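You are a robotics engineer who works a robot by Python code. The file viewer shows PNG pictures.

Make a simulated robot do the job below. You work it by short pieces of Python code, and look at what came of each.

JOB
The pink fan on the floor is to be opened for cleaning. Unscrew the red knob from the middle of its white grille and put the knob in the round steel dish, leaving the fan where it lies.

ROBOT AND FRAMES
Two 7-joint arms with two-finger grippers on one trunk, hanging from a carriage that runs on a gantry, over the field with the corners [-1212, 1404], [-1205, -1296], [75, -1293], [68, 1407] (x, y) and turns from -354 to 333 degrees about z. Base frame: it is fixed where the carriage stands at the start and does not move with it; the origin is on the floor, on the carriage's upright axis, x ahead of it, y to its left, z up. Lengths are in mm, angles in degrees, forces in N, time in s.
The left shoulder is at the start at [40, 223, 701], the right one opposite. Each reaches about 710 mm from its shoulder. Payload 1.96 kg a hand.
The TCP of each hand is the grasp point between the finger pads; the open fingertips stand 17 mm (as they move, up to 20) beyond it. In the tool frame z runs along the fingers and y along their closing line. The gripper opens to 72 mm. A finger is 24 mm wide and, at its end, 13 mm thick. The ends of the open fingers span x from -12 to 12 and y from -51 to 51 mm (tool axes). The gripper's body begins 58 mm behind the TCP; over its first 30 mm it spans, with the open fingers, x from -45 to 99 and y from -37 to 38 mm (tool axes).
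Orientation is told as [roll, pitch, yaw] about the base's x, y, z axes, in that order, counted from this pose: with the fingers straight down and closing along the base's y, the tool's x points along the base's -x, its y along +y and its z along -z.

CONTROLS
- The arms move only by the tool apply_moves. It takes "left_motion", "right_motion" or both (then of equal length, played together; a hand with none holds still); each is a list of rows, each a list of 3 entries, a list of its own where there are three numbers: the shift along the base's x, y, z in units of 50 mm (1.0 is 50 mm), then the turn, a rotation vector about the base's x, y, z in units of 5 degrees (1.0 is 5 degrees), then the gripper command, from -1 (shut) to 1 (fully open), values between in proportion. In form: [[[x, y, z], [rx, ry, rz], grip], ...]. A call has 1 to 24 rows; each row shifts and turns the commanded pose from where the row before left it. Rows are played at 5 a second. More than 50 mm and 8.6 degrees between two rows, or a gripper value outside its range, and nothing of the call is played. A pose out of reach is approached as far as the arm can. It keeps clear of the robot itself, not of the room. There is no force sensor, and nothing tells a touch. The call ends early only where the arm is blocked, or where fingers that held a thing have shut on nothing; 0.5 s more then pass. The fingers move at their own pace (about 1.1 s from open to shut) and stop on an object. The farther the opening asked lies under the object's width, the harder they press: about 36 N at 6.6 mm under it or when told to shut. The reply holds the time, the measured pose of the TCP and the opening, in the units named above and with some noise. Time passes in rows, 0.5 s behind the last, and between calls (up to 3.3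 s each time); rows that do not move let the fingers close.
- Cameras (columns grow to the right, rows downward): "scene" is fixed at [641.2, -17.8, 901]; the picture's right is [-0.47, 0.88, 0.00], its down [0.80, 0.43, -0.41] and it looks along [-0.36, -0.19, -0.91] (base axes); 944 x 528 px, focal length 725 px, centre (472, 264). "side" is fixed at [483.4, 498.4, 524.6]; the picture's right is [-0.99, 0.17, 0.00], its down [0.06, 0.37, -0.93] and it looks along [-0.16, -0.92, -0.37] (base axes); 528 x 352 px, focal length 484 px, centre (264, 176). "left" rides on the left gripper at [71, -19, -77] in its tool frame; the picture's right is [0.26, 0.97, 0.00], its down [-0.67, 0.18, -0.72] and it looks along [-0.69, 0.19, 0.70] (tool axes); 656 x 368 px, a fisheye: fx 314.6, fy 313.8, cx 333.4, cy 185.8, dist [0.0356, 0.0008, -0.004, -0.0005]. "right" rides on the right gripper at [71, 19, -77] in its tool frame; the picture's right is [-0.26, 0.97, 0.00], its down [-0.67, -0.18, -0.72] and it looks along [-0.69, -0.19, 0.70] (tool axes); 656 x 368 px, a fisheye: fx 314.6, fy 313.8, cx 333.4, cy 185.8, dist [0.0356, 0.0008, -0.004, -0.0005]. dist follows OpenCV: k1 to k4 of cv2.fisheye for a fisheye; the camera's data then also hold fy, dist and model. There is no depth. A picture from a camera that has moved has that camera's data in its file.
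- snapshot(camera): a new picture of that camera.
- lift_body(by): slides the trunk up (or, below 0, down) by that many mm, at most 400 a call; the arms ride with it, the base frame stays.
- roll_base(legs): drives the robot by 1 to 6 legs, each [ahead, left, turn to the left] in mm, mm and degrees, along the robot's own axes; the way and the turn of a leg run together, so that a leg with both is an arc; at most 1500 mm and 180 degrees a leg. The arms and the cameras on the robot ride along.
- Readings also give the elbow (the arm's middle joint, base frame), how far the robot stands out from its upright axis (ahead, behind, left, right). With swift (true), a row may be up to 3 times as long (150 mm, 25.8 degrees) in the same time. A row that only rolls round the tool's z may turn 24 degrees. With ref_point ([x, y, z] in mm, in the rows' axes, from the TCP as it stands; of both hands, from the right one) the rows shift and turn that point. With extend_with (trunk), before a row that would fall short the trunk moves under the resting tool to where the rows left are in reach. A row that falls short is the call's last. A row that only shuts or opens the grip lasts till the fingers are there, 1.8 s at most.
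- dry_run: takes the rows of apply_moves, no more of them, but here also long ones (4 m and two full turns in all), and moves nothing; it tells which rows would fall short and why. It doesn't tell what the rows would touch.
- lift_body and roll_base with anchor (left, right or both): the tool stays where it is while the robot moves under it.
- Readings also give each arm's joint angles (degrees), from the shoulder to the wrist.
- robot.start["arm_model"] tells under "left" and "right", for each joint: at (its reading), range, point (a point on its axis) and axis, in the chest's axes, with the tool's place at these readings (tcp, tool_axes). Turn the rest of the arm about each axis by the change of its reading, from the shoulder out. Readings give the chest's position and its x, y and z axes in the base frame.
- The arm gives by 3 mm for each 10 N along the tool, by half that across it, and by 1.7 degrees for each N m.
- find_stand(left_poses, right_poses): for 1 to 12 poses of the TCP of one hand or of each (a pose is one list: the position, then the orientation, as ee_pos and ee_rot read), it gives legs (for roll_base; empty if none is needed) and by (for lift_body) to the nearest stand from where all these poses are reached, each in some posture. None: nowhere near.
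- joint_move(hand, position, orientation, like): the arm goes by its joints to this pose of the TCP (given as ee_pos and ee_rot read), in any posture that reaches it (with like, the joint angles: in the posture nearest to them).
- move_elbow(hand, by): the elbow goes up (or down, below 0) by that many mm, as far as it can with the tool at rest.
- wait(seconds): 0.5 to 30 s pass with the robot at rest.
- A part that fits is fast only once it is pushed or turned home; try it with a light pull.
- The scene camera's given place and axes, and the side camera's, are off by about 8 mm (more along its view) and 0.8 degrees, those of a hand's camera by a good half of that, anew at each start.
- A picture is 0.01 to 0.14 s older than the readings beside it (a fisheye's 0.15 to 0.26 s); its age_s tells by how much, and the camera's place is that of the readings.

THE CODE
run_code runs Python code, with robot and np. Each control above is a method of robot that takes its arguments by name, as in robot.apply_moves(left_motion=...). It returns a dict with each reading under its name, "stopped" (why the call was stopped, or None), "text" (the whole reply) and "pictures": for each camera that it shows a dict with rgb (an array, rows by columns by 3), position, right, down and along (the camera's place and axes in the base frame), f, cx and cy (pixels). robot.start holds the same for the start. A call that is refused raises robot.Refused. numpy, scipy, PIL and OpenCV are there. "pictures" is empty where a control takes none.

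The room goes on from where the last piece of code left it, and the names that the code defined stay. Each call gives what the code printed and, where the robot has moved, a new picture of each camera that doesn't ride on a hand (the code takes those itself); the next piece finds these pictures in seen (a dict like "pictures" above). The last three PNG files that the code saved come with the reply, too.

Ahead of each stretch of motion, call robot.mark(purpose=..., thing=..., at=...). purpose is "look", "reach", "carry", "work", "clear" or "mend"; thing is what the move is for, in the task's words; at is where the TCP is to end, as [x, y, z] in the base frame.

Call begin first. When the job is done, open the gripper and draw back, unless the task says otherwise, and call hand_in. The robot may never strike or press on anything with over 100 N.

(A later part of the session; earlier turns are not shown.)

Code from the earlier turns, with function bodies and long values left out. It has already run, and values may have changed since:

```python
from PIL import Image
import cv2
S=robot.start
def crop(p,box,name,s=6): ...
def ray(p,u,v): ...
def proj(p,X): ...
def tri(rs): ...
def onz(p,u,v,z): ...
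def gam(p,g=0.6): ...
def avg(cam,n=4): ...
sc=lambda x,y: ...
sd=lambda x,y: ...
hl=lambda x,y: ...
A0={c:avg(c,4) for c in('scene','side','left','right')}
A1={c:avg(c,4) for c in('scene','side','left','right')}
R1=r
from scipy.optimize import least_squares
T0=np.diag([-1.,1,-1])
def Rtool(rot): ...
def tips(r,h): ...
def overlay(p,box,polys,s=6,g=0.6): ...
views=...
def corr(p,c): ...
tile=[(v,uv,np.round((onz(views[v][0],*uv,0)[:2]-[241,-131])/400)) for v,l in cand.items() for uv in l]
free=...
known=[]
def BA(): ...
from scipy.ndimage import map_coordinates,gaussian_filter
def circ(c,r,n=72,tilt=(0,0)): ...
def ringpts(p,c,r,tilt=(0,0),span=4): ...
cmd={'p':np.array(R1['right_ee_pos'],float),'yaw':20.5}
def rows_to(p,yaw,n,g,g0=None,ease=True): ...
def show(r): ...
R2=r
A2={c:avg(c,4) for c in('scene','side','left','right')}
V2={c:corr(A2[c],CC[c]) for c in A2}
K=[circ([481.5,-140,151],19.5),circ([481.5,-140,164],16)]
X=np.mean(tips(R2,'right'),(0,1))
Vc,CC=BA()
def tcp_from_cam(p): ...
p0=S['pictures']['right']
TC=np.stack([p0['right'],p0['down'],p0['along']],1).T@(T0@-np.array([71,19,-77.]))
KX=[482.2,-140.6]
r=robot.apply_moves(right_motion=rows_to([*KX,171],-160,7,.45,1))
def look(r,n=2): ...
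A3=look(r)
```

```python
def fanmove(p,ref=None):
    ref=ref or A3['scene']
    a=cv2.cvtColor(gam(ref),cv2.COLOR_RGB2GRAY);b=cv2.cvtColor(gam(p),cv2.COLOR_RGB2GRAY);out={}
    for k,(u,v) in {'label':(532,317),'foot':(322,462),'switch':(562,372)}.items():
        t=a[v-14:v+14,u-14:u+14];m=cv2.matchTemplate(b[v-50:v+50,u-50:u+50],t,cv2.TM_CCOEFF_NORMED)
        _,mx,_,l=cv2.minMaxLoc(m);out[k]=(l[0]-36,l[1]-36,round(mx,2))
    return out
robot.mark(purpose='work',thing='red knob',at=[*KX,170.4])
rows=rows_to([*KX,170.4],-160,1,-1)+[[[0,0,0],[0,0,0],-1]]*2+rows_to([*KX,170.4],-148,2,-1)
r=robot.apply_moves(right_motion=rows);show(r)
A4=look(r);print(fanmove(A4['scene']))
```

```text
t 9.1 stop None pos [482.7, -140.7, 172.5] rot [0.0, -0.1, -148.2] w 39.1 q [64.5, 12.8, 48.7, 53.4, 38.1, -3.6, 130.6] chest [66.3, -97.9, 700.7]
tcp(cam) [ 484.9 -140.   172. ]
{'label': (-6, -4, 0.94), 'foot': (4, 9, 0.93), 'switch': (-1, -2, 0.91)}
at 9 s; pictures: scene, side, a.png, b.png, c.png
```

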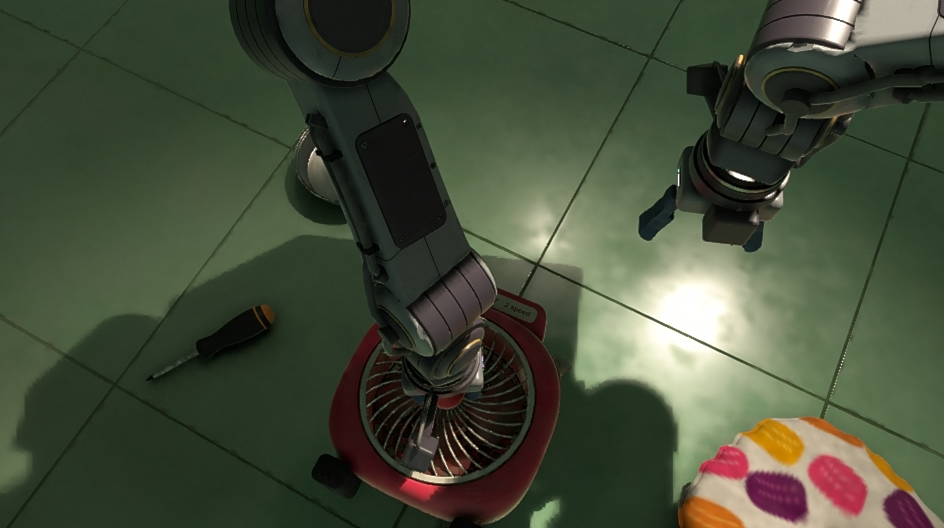

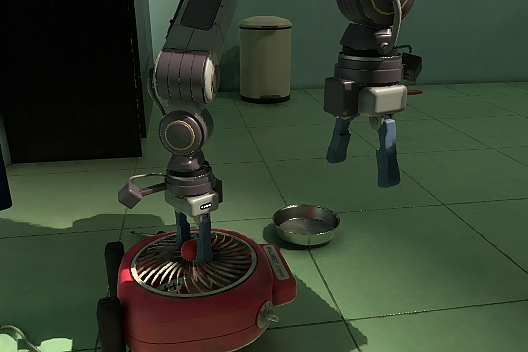

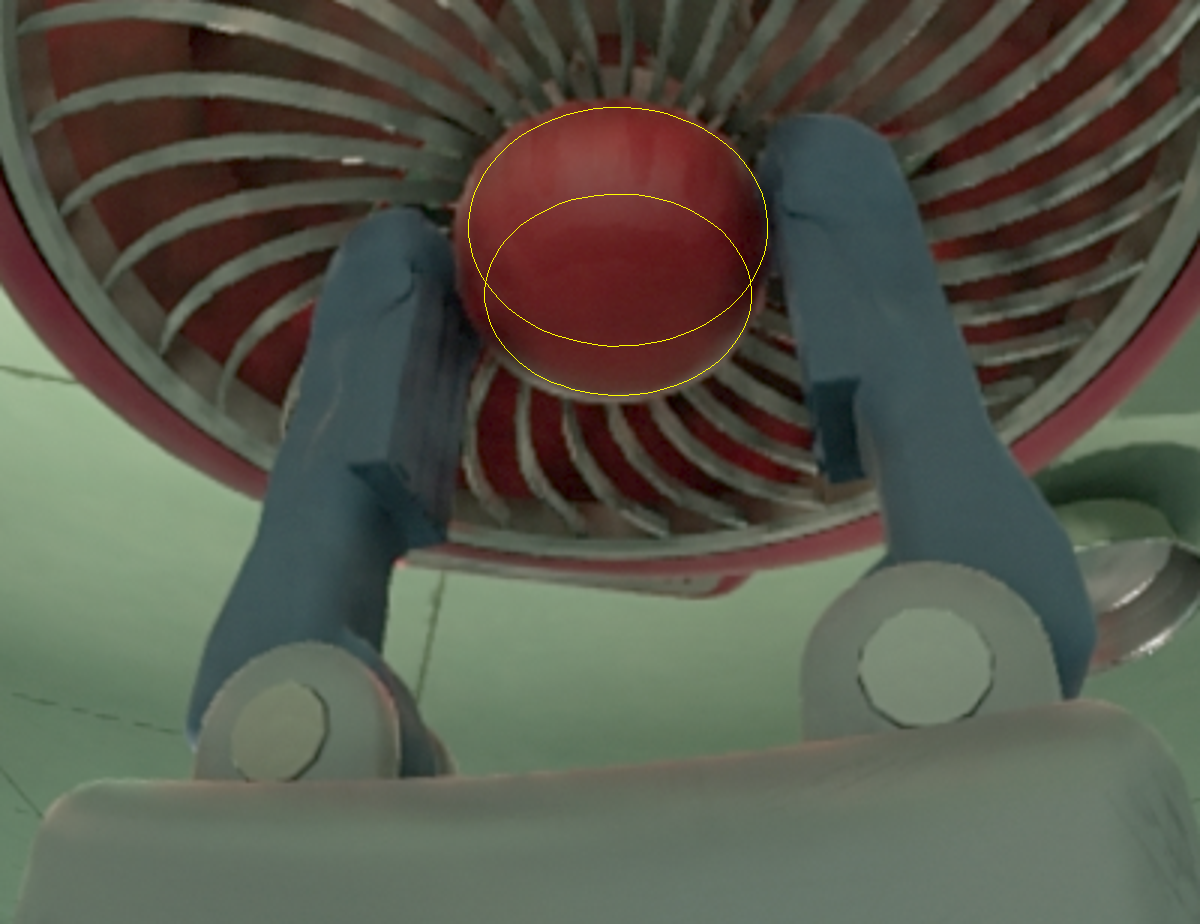

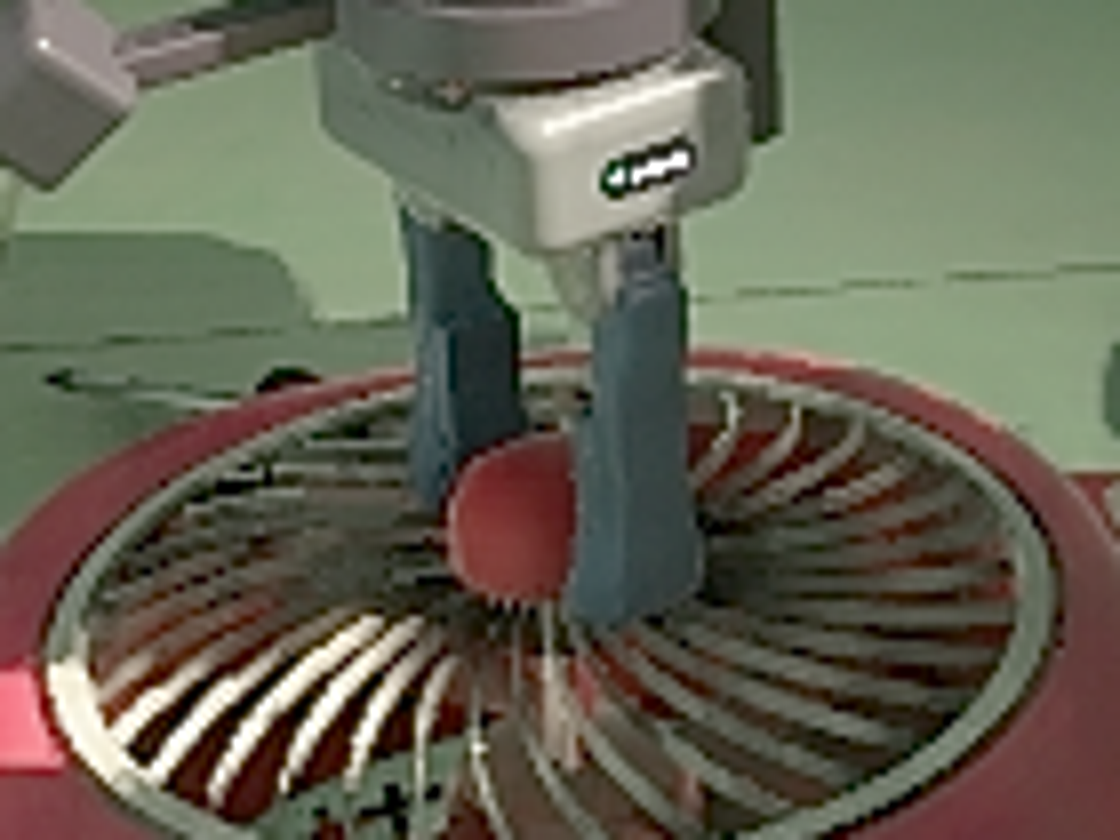

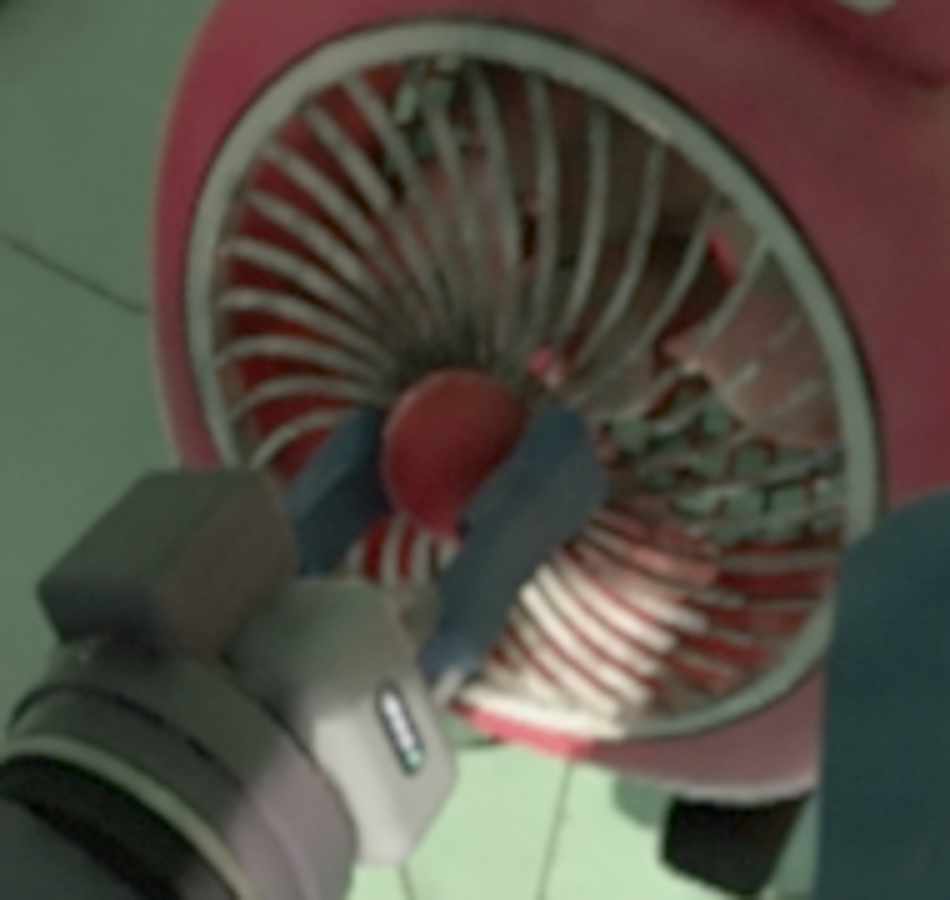

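```python
r=robot.apply_moves(right_motion=rows_to([*KX,170.4],-136,2,-1));show(r)
A5=look(r);print(fanmove(A5['scene']))
def enh(p,box):
    a=p['rgb'][box[1]:box[3],box[0]:box[2],0].astype(float)
    a=gaussian_filter(a,.7);a=128+14*(a-gaussian_filter(a,5))
    return np.clip(a,0,255).astype(np.uint8)
im=np.hstack([enh(A['right'],(275,85,395,200)) for A in(A3,A4,A5)])
Image.fromarray(im).resize((im.shape[1]*4,im.shape[0]*4),Image.BICUBIC).save('c.png')
```

```text
t 9.9 stop None pos [482.5, -140.4, 172.6] rot [0.2, 0.0, -136.3] w 39.1 q [65.8, 11.8, 44.8, 54.3, 35.9, -4.9, 122.1] chest [66.2, -98.0, 700.7]
tcp(cam) [ 483.2 -141.1  172.6]
{'label': (-7, -5, 0.94), 'foot': (5, 10, 0.94), 'switch': (0, 1, 0.92)}
at 10 s; pictures: scene, side, a.png, b.png, c.png
```

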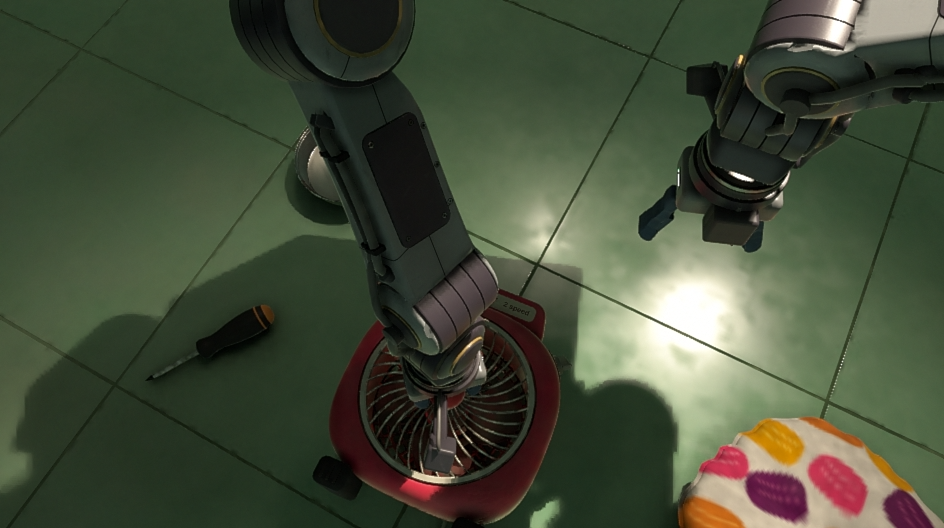

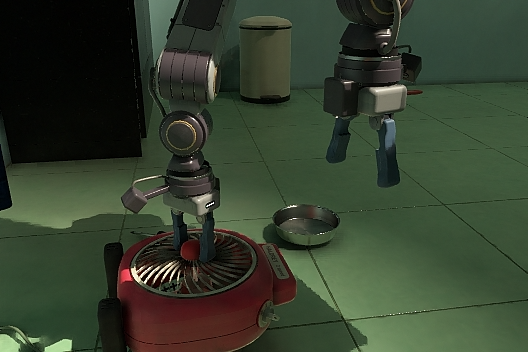

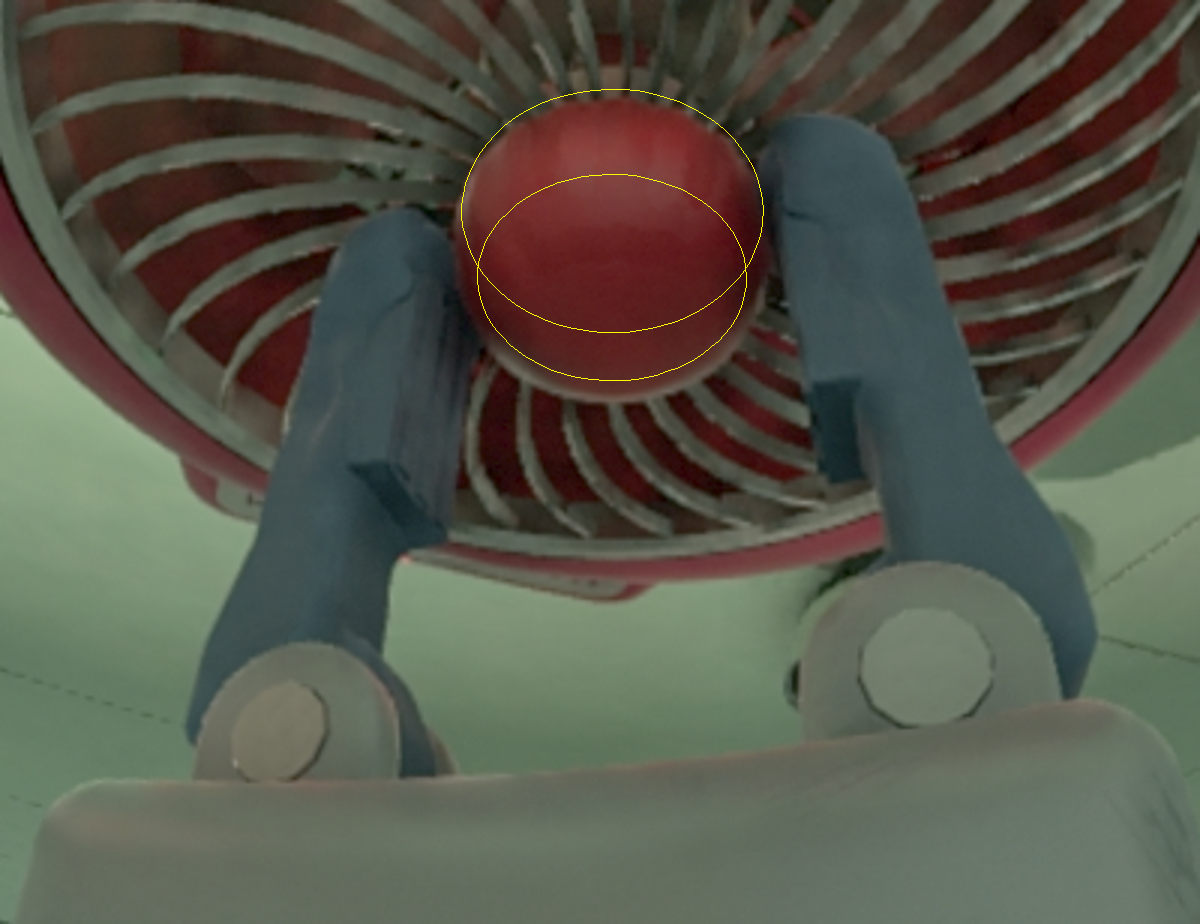

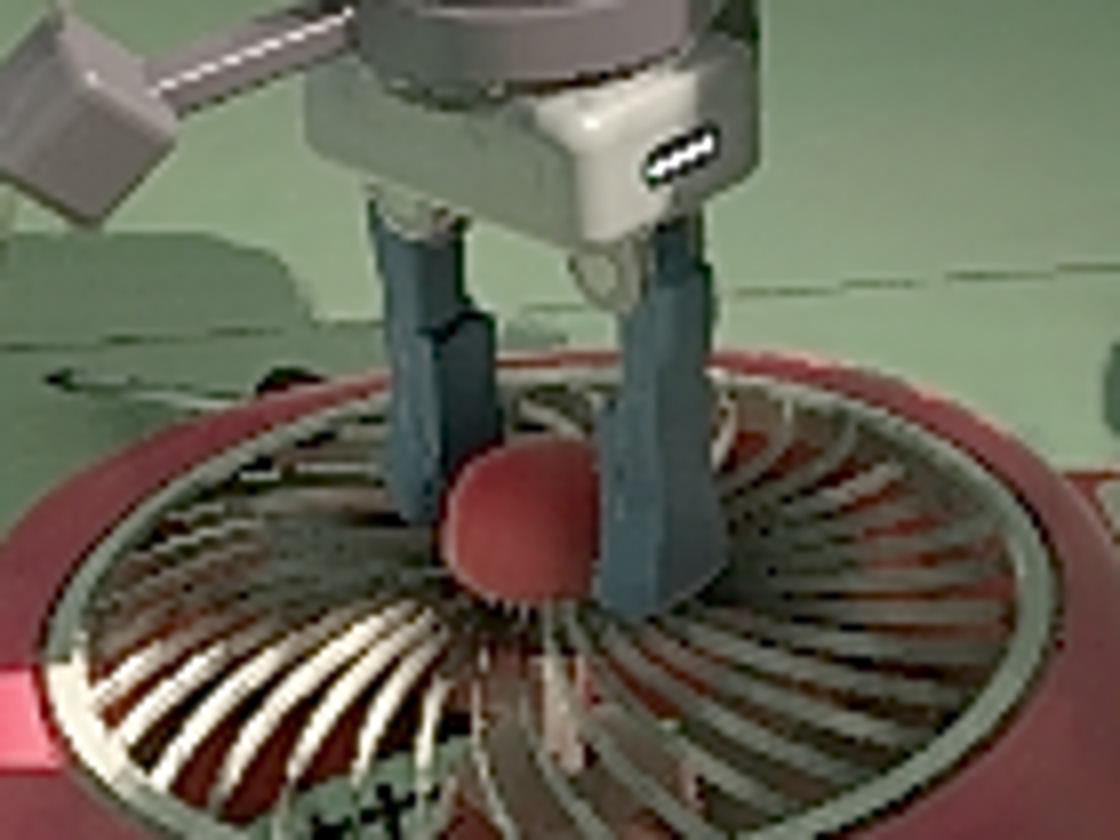

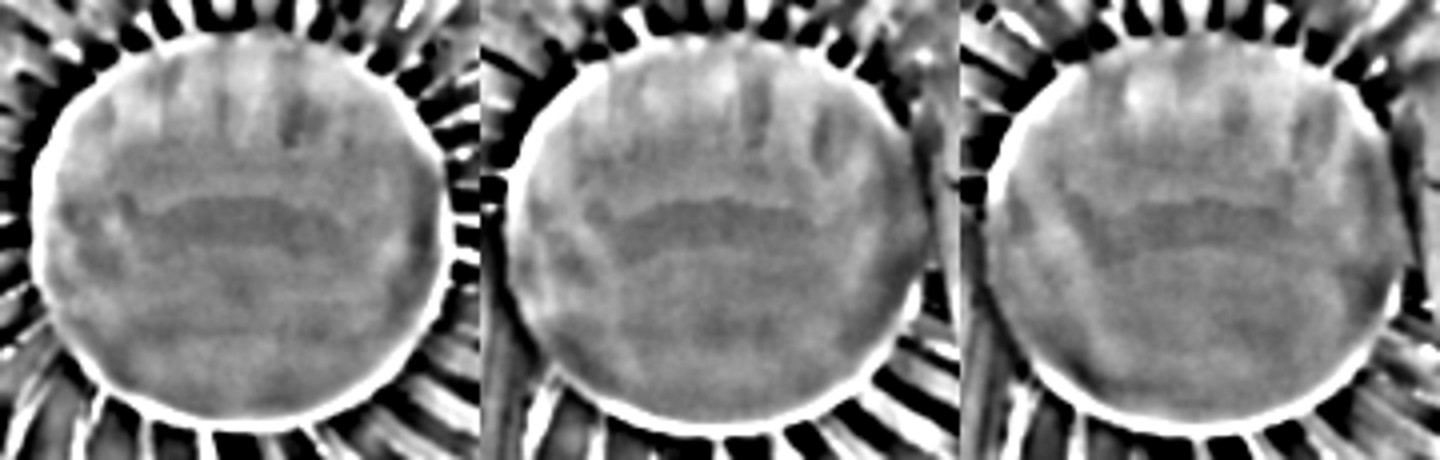

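```python
r=robot.apply_moves(right_motion=rows_to([*KX,170.4],-112,2,-1));show(r)
fm=fanmove(robot.snapshot(camera='scene')['pictures']['scene']);print(fm)
if abs(fm['foot'][1]-10)<=3:
    r=robot.apply_moves(right_motion=rows_to([*KX,170.4],-52,3,-1));show(r)
A6=look(r);print(fanmove(A6['scene']))
```

```text
t 10.7 stop None pos [482.3, -140.2, 172.8] rot [0.0, 0.1, -112.0] w 39.1 q [68.3, 9.5, 36.7, 56.1, 30.8, -7.6, 104.5] chest [66.1, -97.9, 700.7]
{'label': (-8, -6, 0.92), 'foot': (5, 12, 0.93), 'switch': (0, 1, 0.92)}
t 11.8 stop None pos [484.5, -140.8, 173.3] rot [-0.1, 0.1, -52.2] w 39.1 q [72.8, 2.3, 17.1, 58.9, 16.0, -12.9, 61.7] chest [66.4, -97.9, 700.7]
tcp(cam) [ 483.7 -139.5  171.8]
{'label': (-8, -6, 0.92), 'foot': (5, 12, 0.94), 'switch': (0, 1, 0.91)}
at 12 s; pictures: scene, side, a.png, b.png, c.png
```

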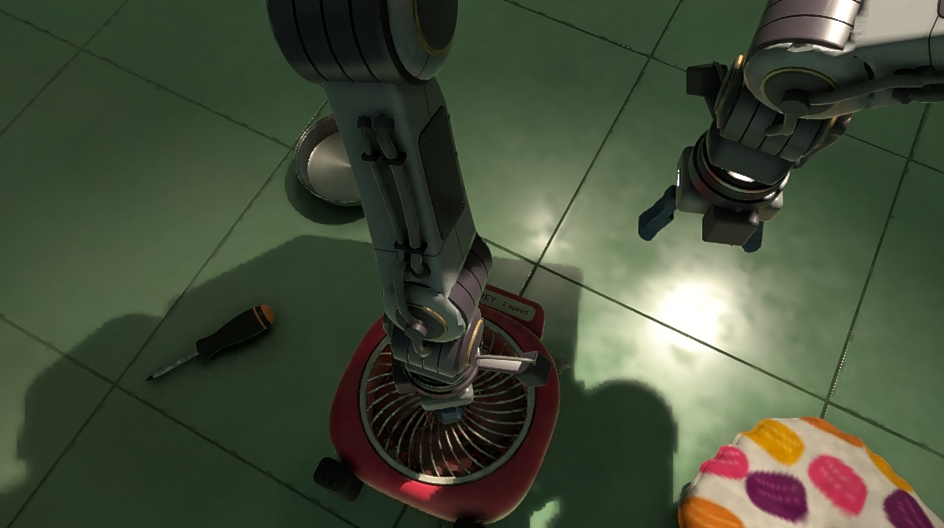

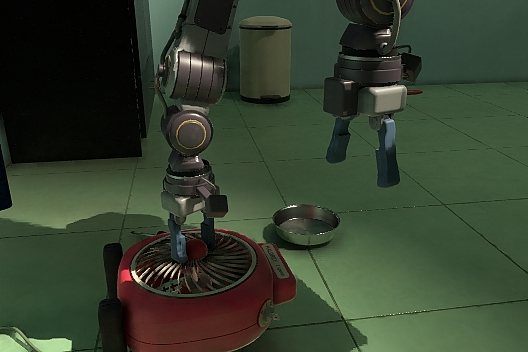

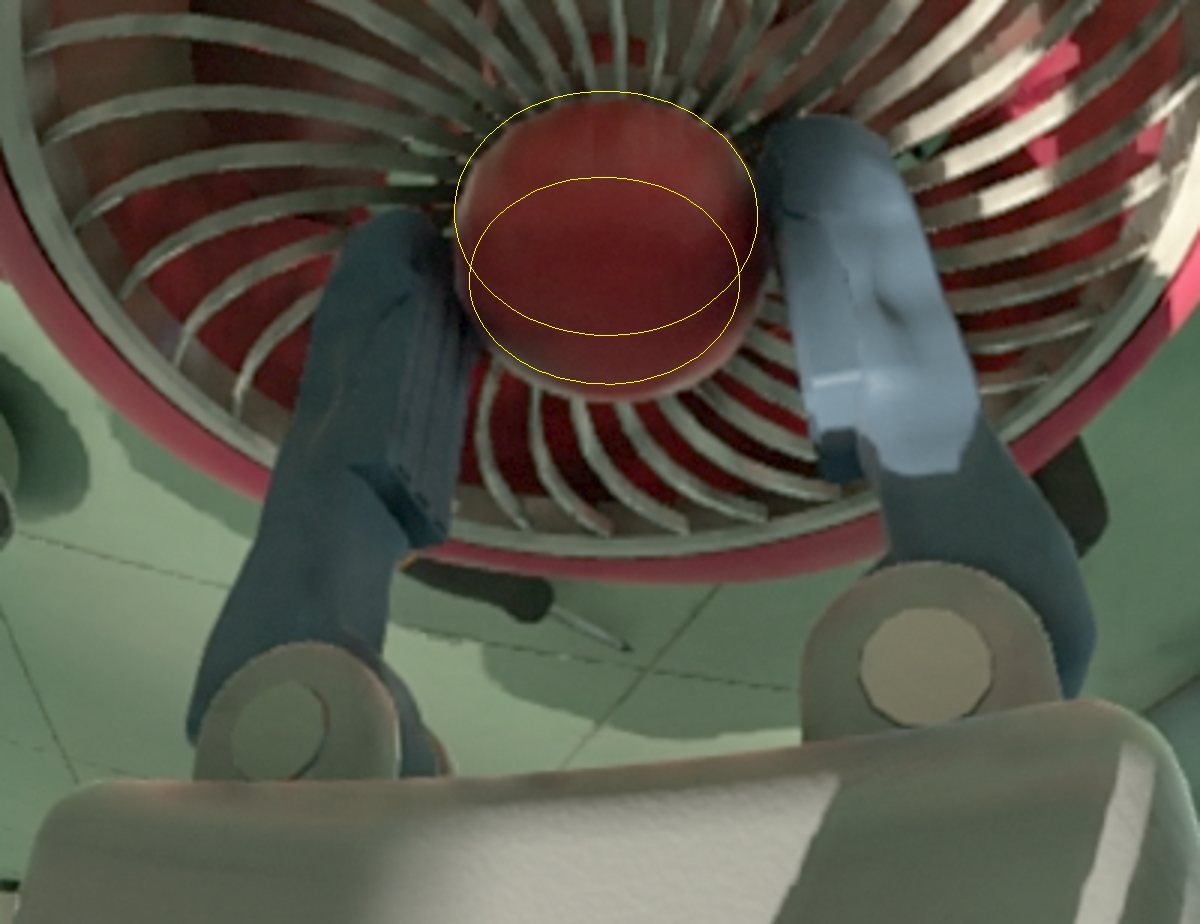

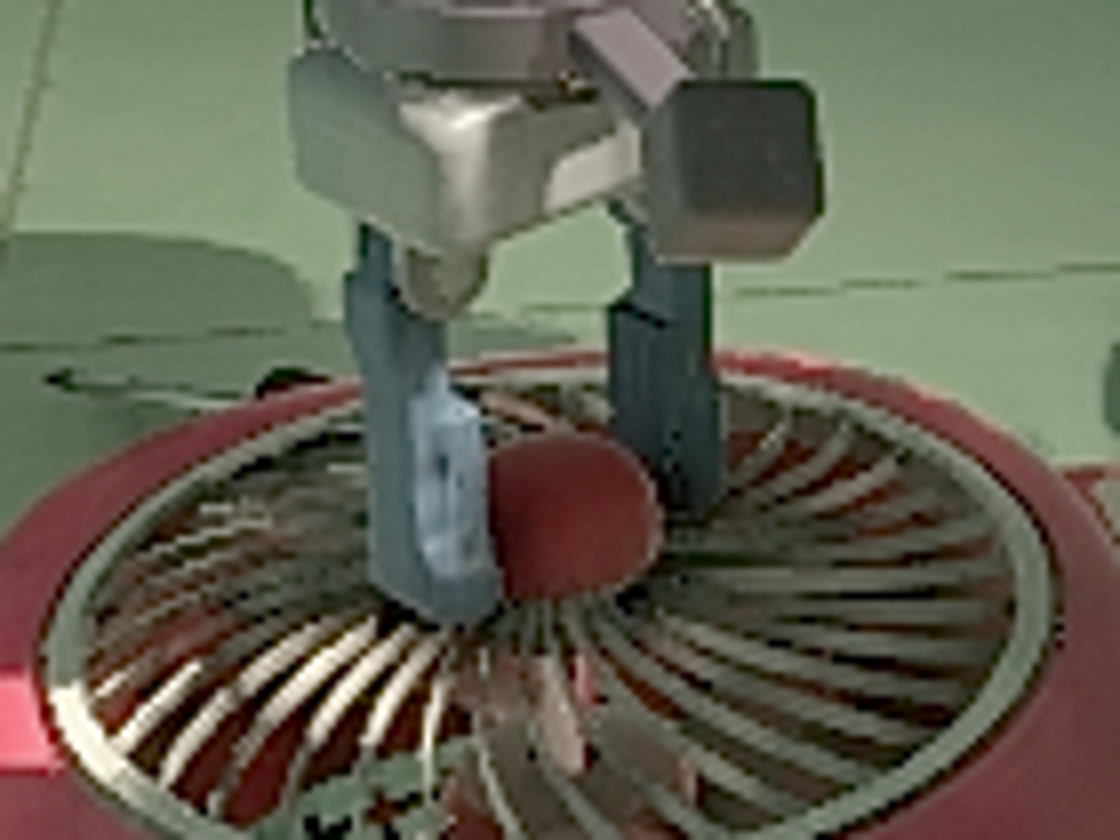

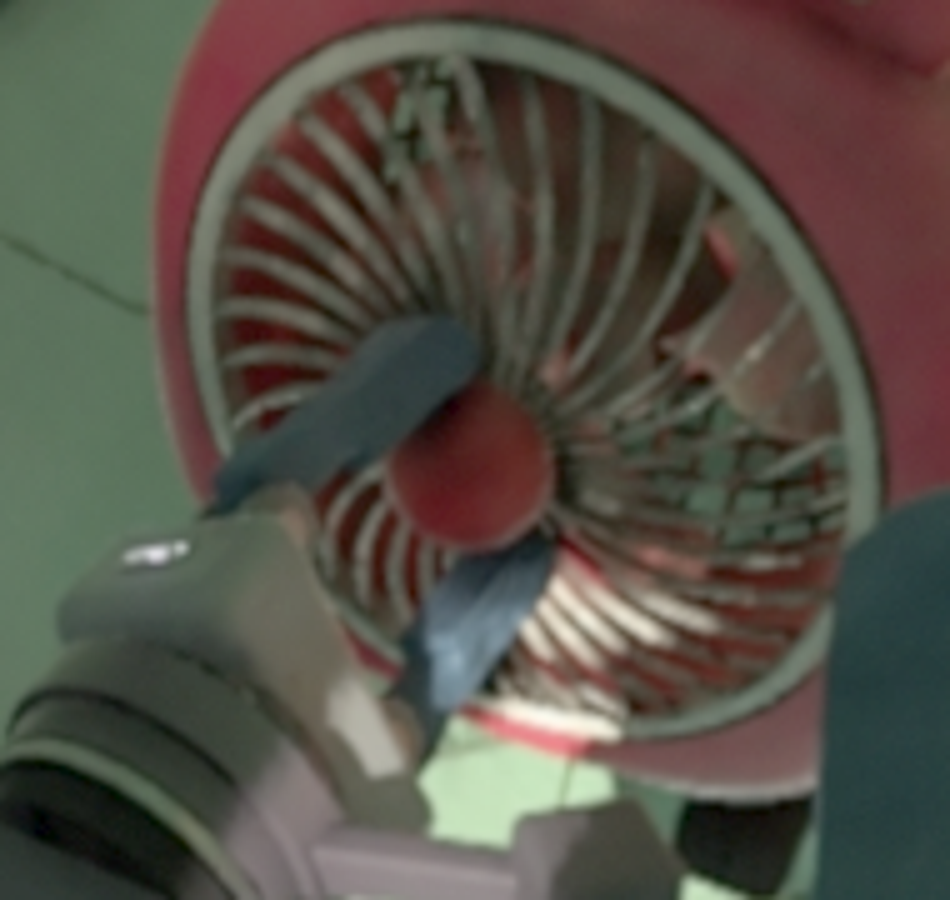

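```python
def screw(z,yaw,g=-1,step=22):
    sv=dict(cmd);n=int(np.ceil(abs(yaw-cmd['yaw'])/step))
    try:
        return robot.apply_moves(right_motion=rows_to([*KX,z],yaw,n,g,ease=False))
    except robot.Refused as e:
        print('refused',e);cmd.update(sv)
        z0,y0=cmd['p'][2],cmd['yaw'];k=max(1,int(abs(yaw-y0)//70));rows=[];sg=np.sign(yaw-y0)
        for i in range(1,k+1):
            zi=z0+(z-z0)*i/k;yi=y0+(yaw-y0)*i/k
            rows+=rows_to([*KX,zi],cmd['yaw']+8.4*sg,1,g)
            rows+=rows_to([*KX,zi],yi,int(np.ceil(abs(yi-cmd['yaw'])/step)),g)
        return robot.apply_moves(right_motion=rows)
r=screw(175,165);show(r);print(r['text'])
A7=look(r);print(fanmove(A7['scene']))
```

```text
t 14.6 stop None pos [479.7, -142.0, 173.9] rot [-0.2, -0.3, 164.9] w 38.4 q [71.9, -15.8, -25.2, 59.4, -19.8, -11.4, -117.5] chest [65.2, -98.1, 701.3]
time: 14.6
left_ee_pos: [294.1, 13.0, 344.9]
left_ee_rot: [0.1, 0.0, 20.6]
left_width: 72.1
left_joint angles: [91.9, -1.6, 57.9, 107.9, 58.7, 7.5, 16.9]
left_elbow: [280.6, 186.9, 695.6]
right_ee_pos: [479.7, -142.0, 173.9]
right_ee_rot: [-0.2, -0.3, 164.9]
right_width: 38.4
right_joint angles: [71.9, -15.8, -25.2, 59.4, -19.8, -11.4, -117.5]
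right_elbow: [381.4, -157.5, 597.9]
right joints allow a turn about the tool's z of: [360.0, -70.0]
trunk travel left (down, up): [-24.0, 816.0]
robot x, y, heading: [65.7, -99.7, 20.7]
stands out: [445.0, 94.0, 284.0, 285.0]
chest position: [65.2, -98.1, 701.3]
chest axes: [[0.9365, 0.3506, -0.0003], [-0.3506, 0.9365, 0.0002], [0.0003, -0.0001, 1.0]]
tcp(cam) [ 482.2 -143.1  174.8]
{'label': (-9, -9, 0.9), 'foot': (7, 12, 0.93), 'switch': (0, -2, 0.92)}
at 15 s; pictures: scene, side, a.png, b.png, c.png
```

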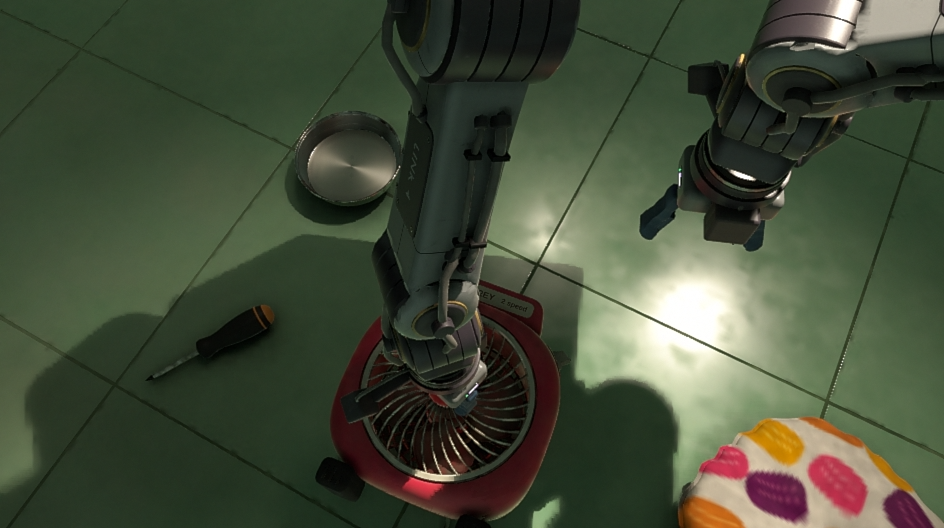

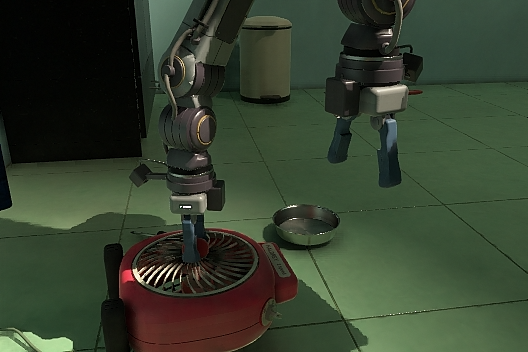

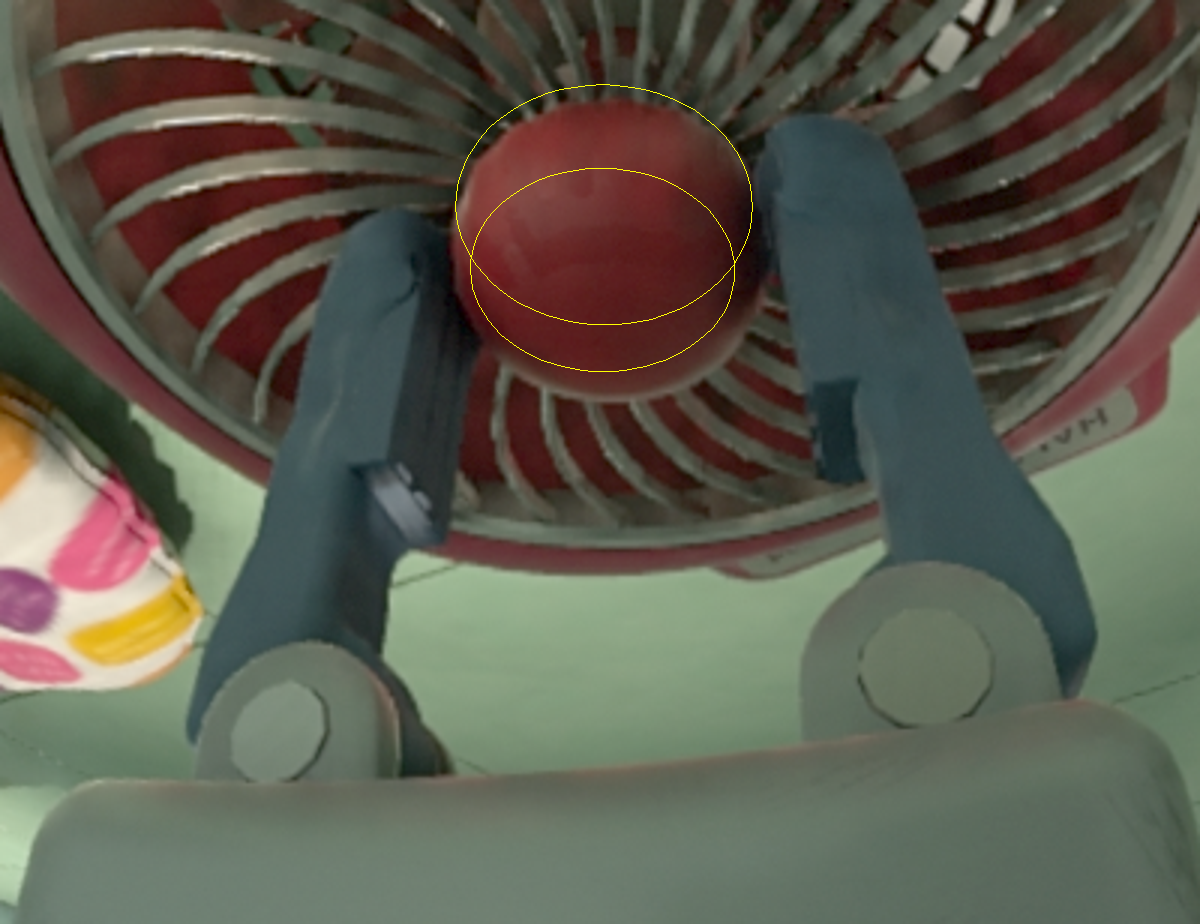

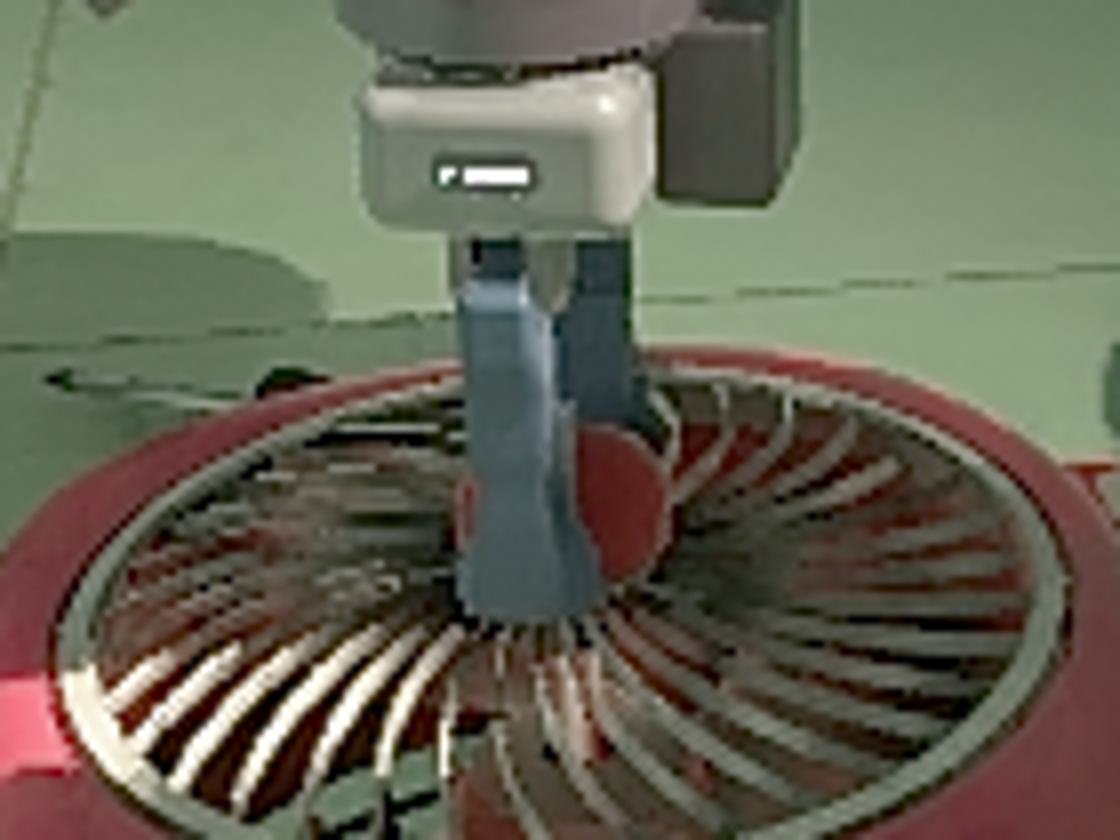

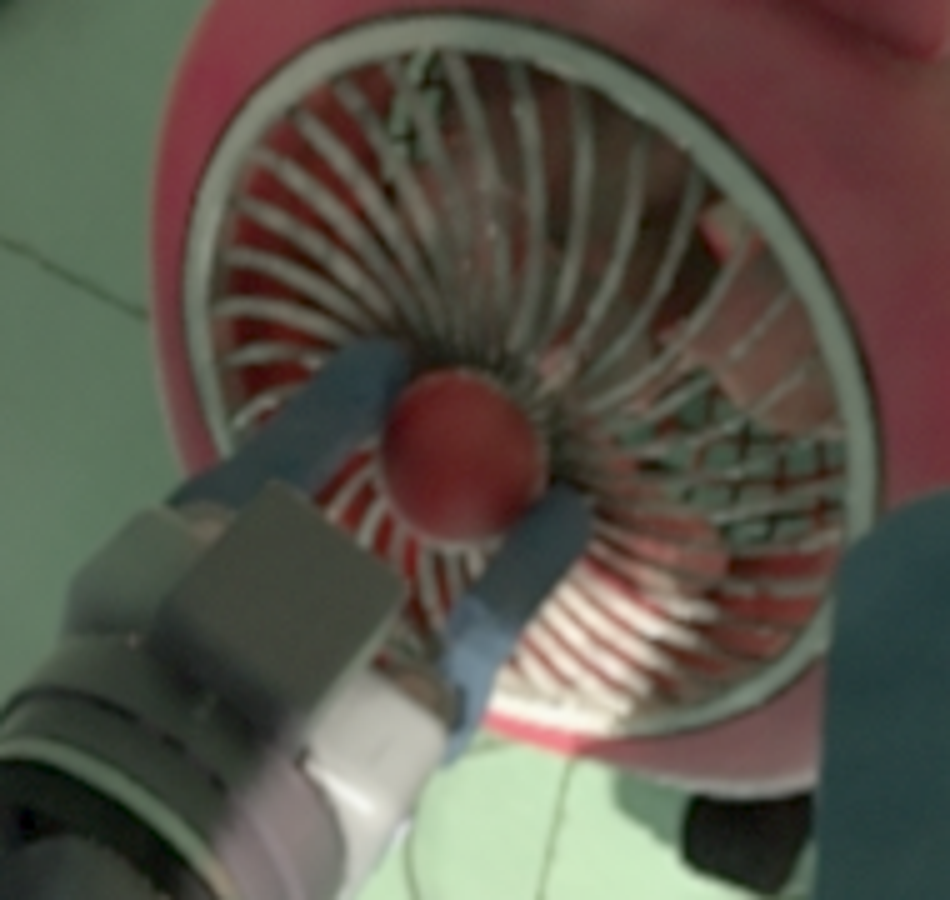

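```python
rows=rows_to([*KX,175],222,3,-1,ease=False)+rows_to([*KX,179],222,2,-1)
r=robot.apply_moves(right_motion=rows);show(r)
A8=look(r,4);print(fanmove(A8['scene']))
def ring_in_tool(A):
    p=corr(A['right'],CC['right']);t=tcp_from_cam(A['right'])
    x=np.array([t[0],t[1],140.5])
    for it in range(2):
        o=ringpts(p,x,91.7);rays=[ray(p,*uv) for uv in o];O=np.array([a for a,b in rays]);D=np.array([b for a,b in rays])
        def f(z):
            tt=(z[0]-O[:,2])/D[:,2];return np.linalg.norm((O+D*tt[:,None])[:,:2]-x[:2],axis=1)-91.7
        x[2]=least_squares(f,[x[2]],loss='soft_l1',f_scale=.5).x[0]
    return round(t[2]-x[2],2),len(o)
print([ring_in_tool(A) for A in(A3,A4,A5,A6,A7,A8)])
im=np.vstack([gam(A['side'])[215:352,90:310] for A in(A7,A8)])
Image.fromarray(im).resize((im.shape[1]*4,im.shape[0]*4),Image.BICUBIC).save('c.png')
```

```text
t 16.3 stop None pos [481.5, -141.4, 176.9] rot [0.2, -0.3, -137.9] w 38.4 q [68.7, -22.0, -41.0, 58.8, -30.7, -7.2, -161.9] chest [65.2, -98.2, 699.8]
tcp(cam) [ 483.2 -140.4  178.2]
{'label': (-13, -12, 0.84), 'foot': (9, 15, 0.91), 'switch': (0, -2, 0.91)}
[(np.float64(31.58), 52), (np.float64(31.17), 51), (np.float64(31.33), 52), (np.float64(31.8), 52), (np.float64(33.69), 53), (np.float64(33.78), 53)]
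at 16 s; pictures: scene, side, a.png, b.png, c.png
```

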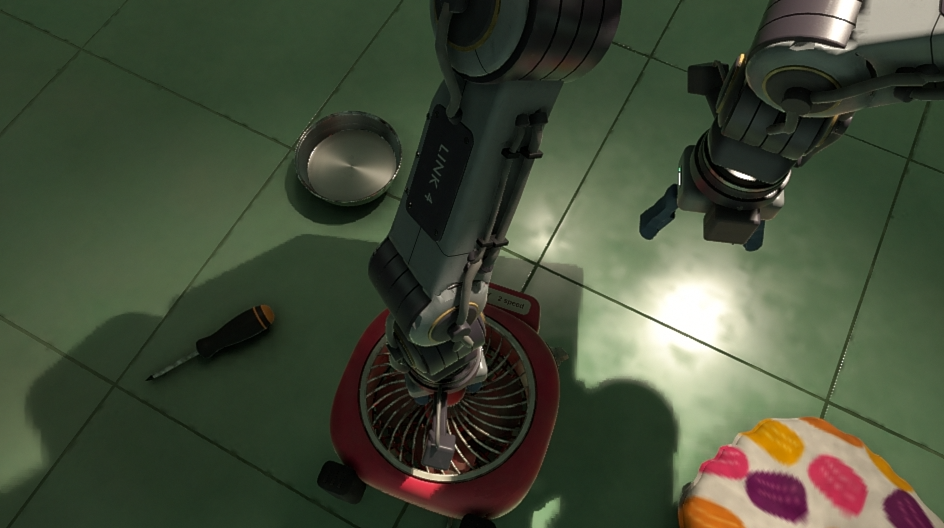

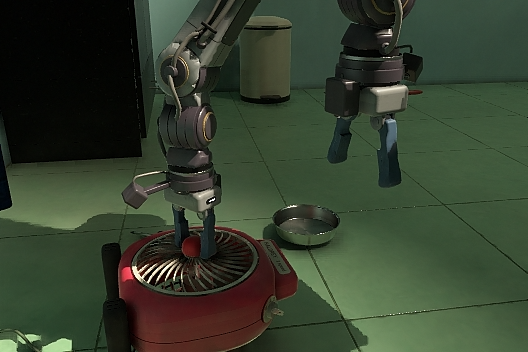

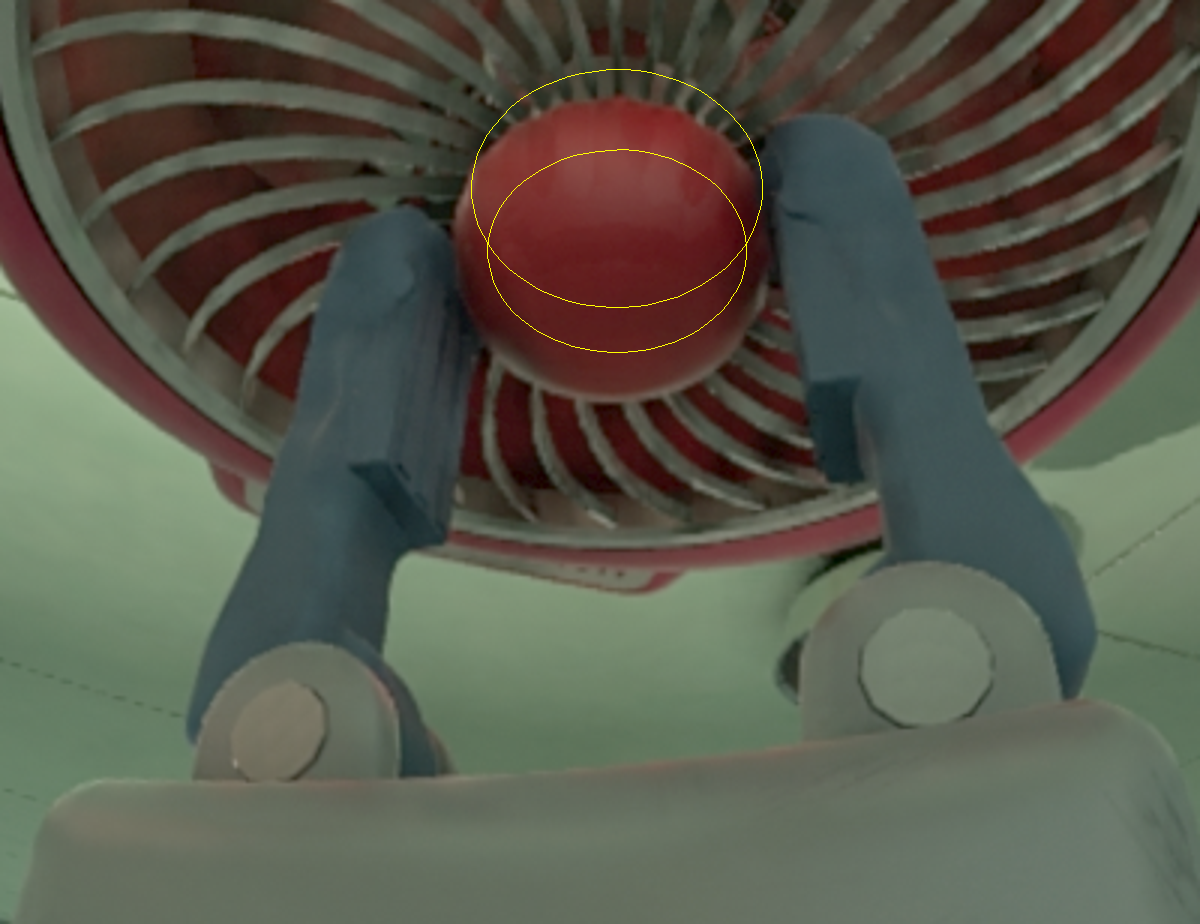

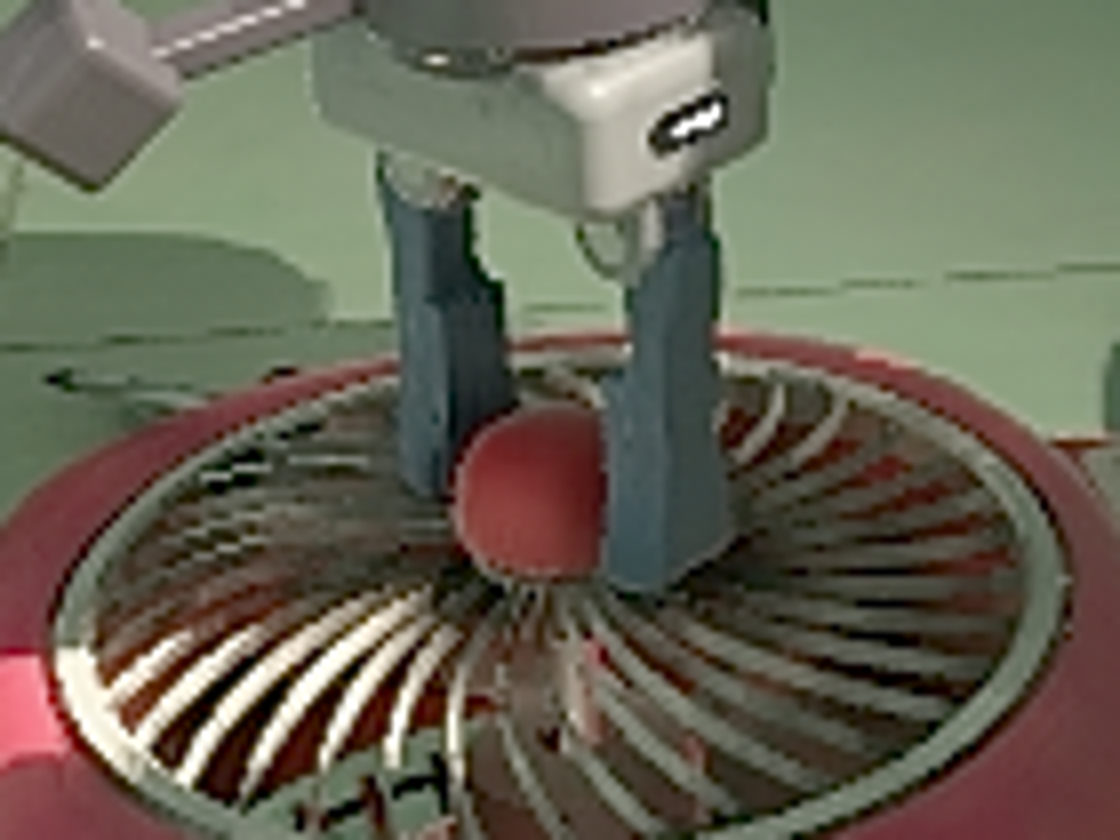

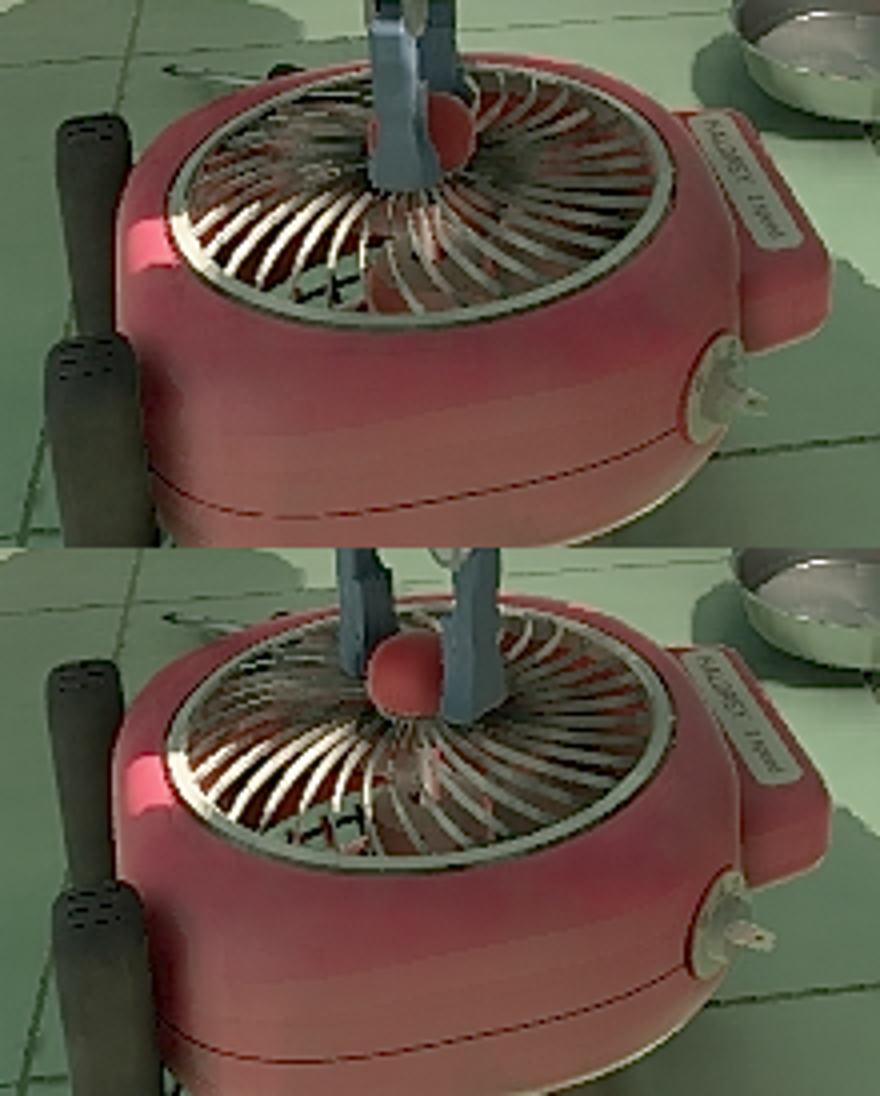

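```python
robot.mark(purpose='work',thing='red knob',at=[*KX,173.5])
Z=[[[0,0,0],[0,0,0],.45]]
rows=rows_to([*KX,178.5],215,1,-1)+rows_to([*KX,174.5],215,1,-1)+[[[0,0,0],[0,0,0],-1]]+Z
rows+=rows_to([*KX,177],215-66,3,.45,ease=False)+rows_to([*KX,177],-94,11,.45,ease=False)+rows_to([*KX,173.5],-160,3,.45,ease=False)
r=robot.apply_moves(right_motion=rows);show(r)
A9=look(r,3);print(fanmove(A9['scene']),ring_in_tool(A9))
```

```text
t 21.5 stop None pos [482.5, -140.7, 174.2] rot [0.1, -0.2, -160.3] w 52.0 q [52.2, 18.3, 84.6, 47.7, 52.7, 14.5, 117.0] chest [65.6, -98.4, 700.2]
tcp(cam) [ 483.  -141.3  174.8]
{'label': (-3, -3, 0.95), 'foot': (1, 3, 0.95), 'switch': (0, 0, 0.93)} (np.float64(33.36), 54)
at 21 s; pictures: scene, side, a.png, b.png, c.png
```

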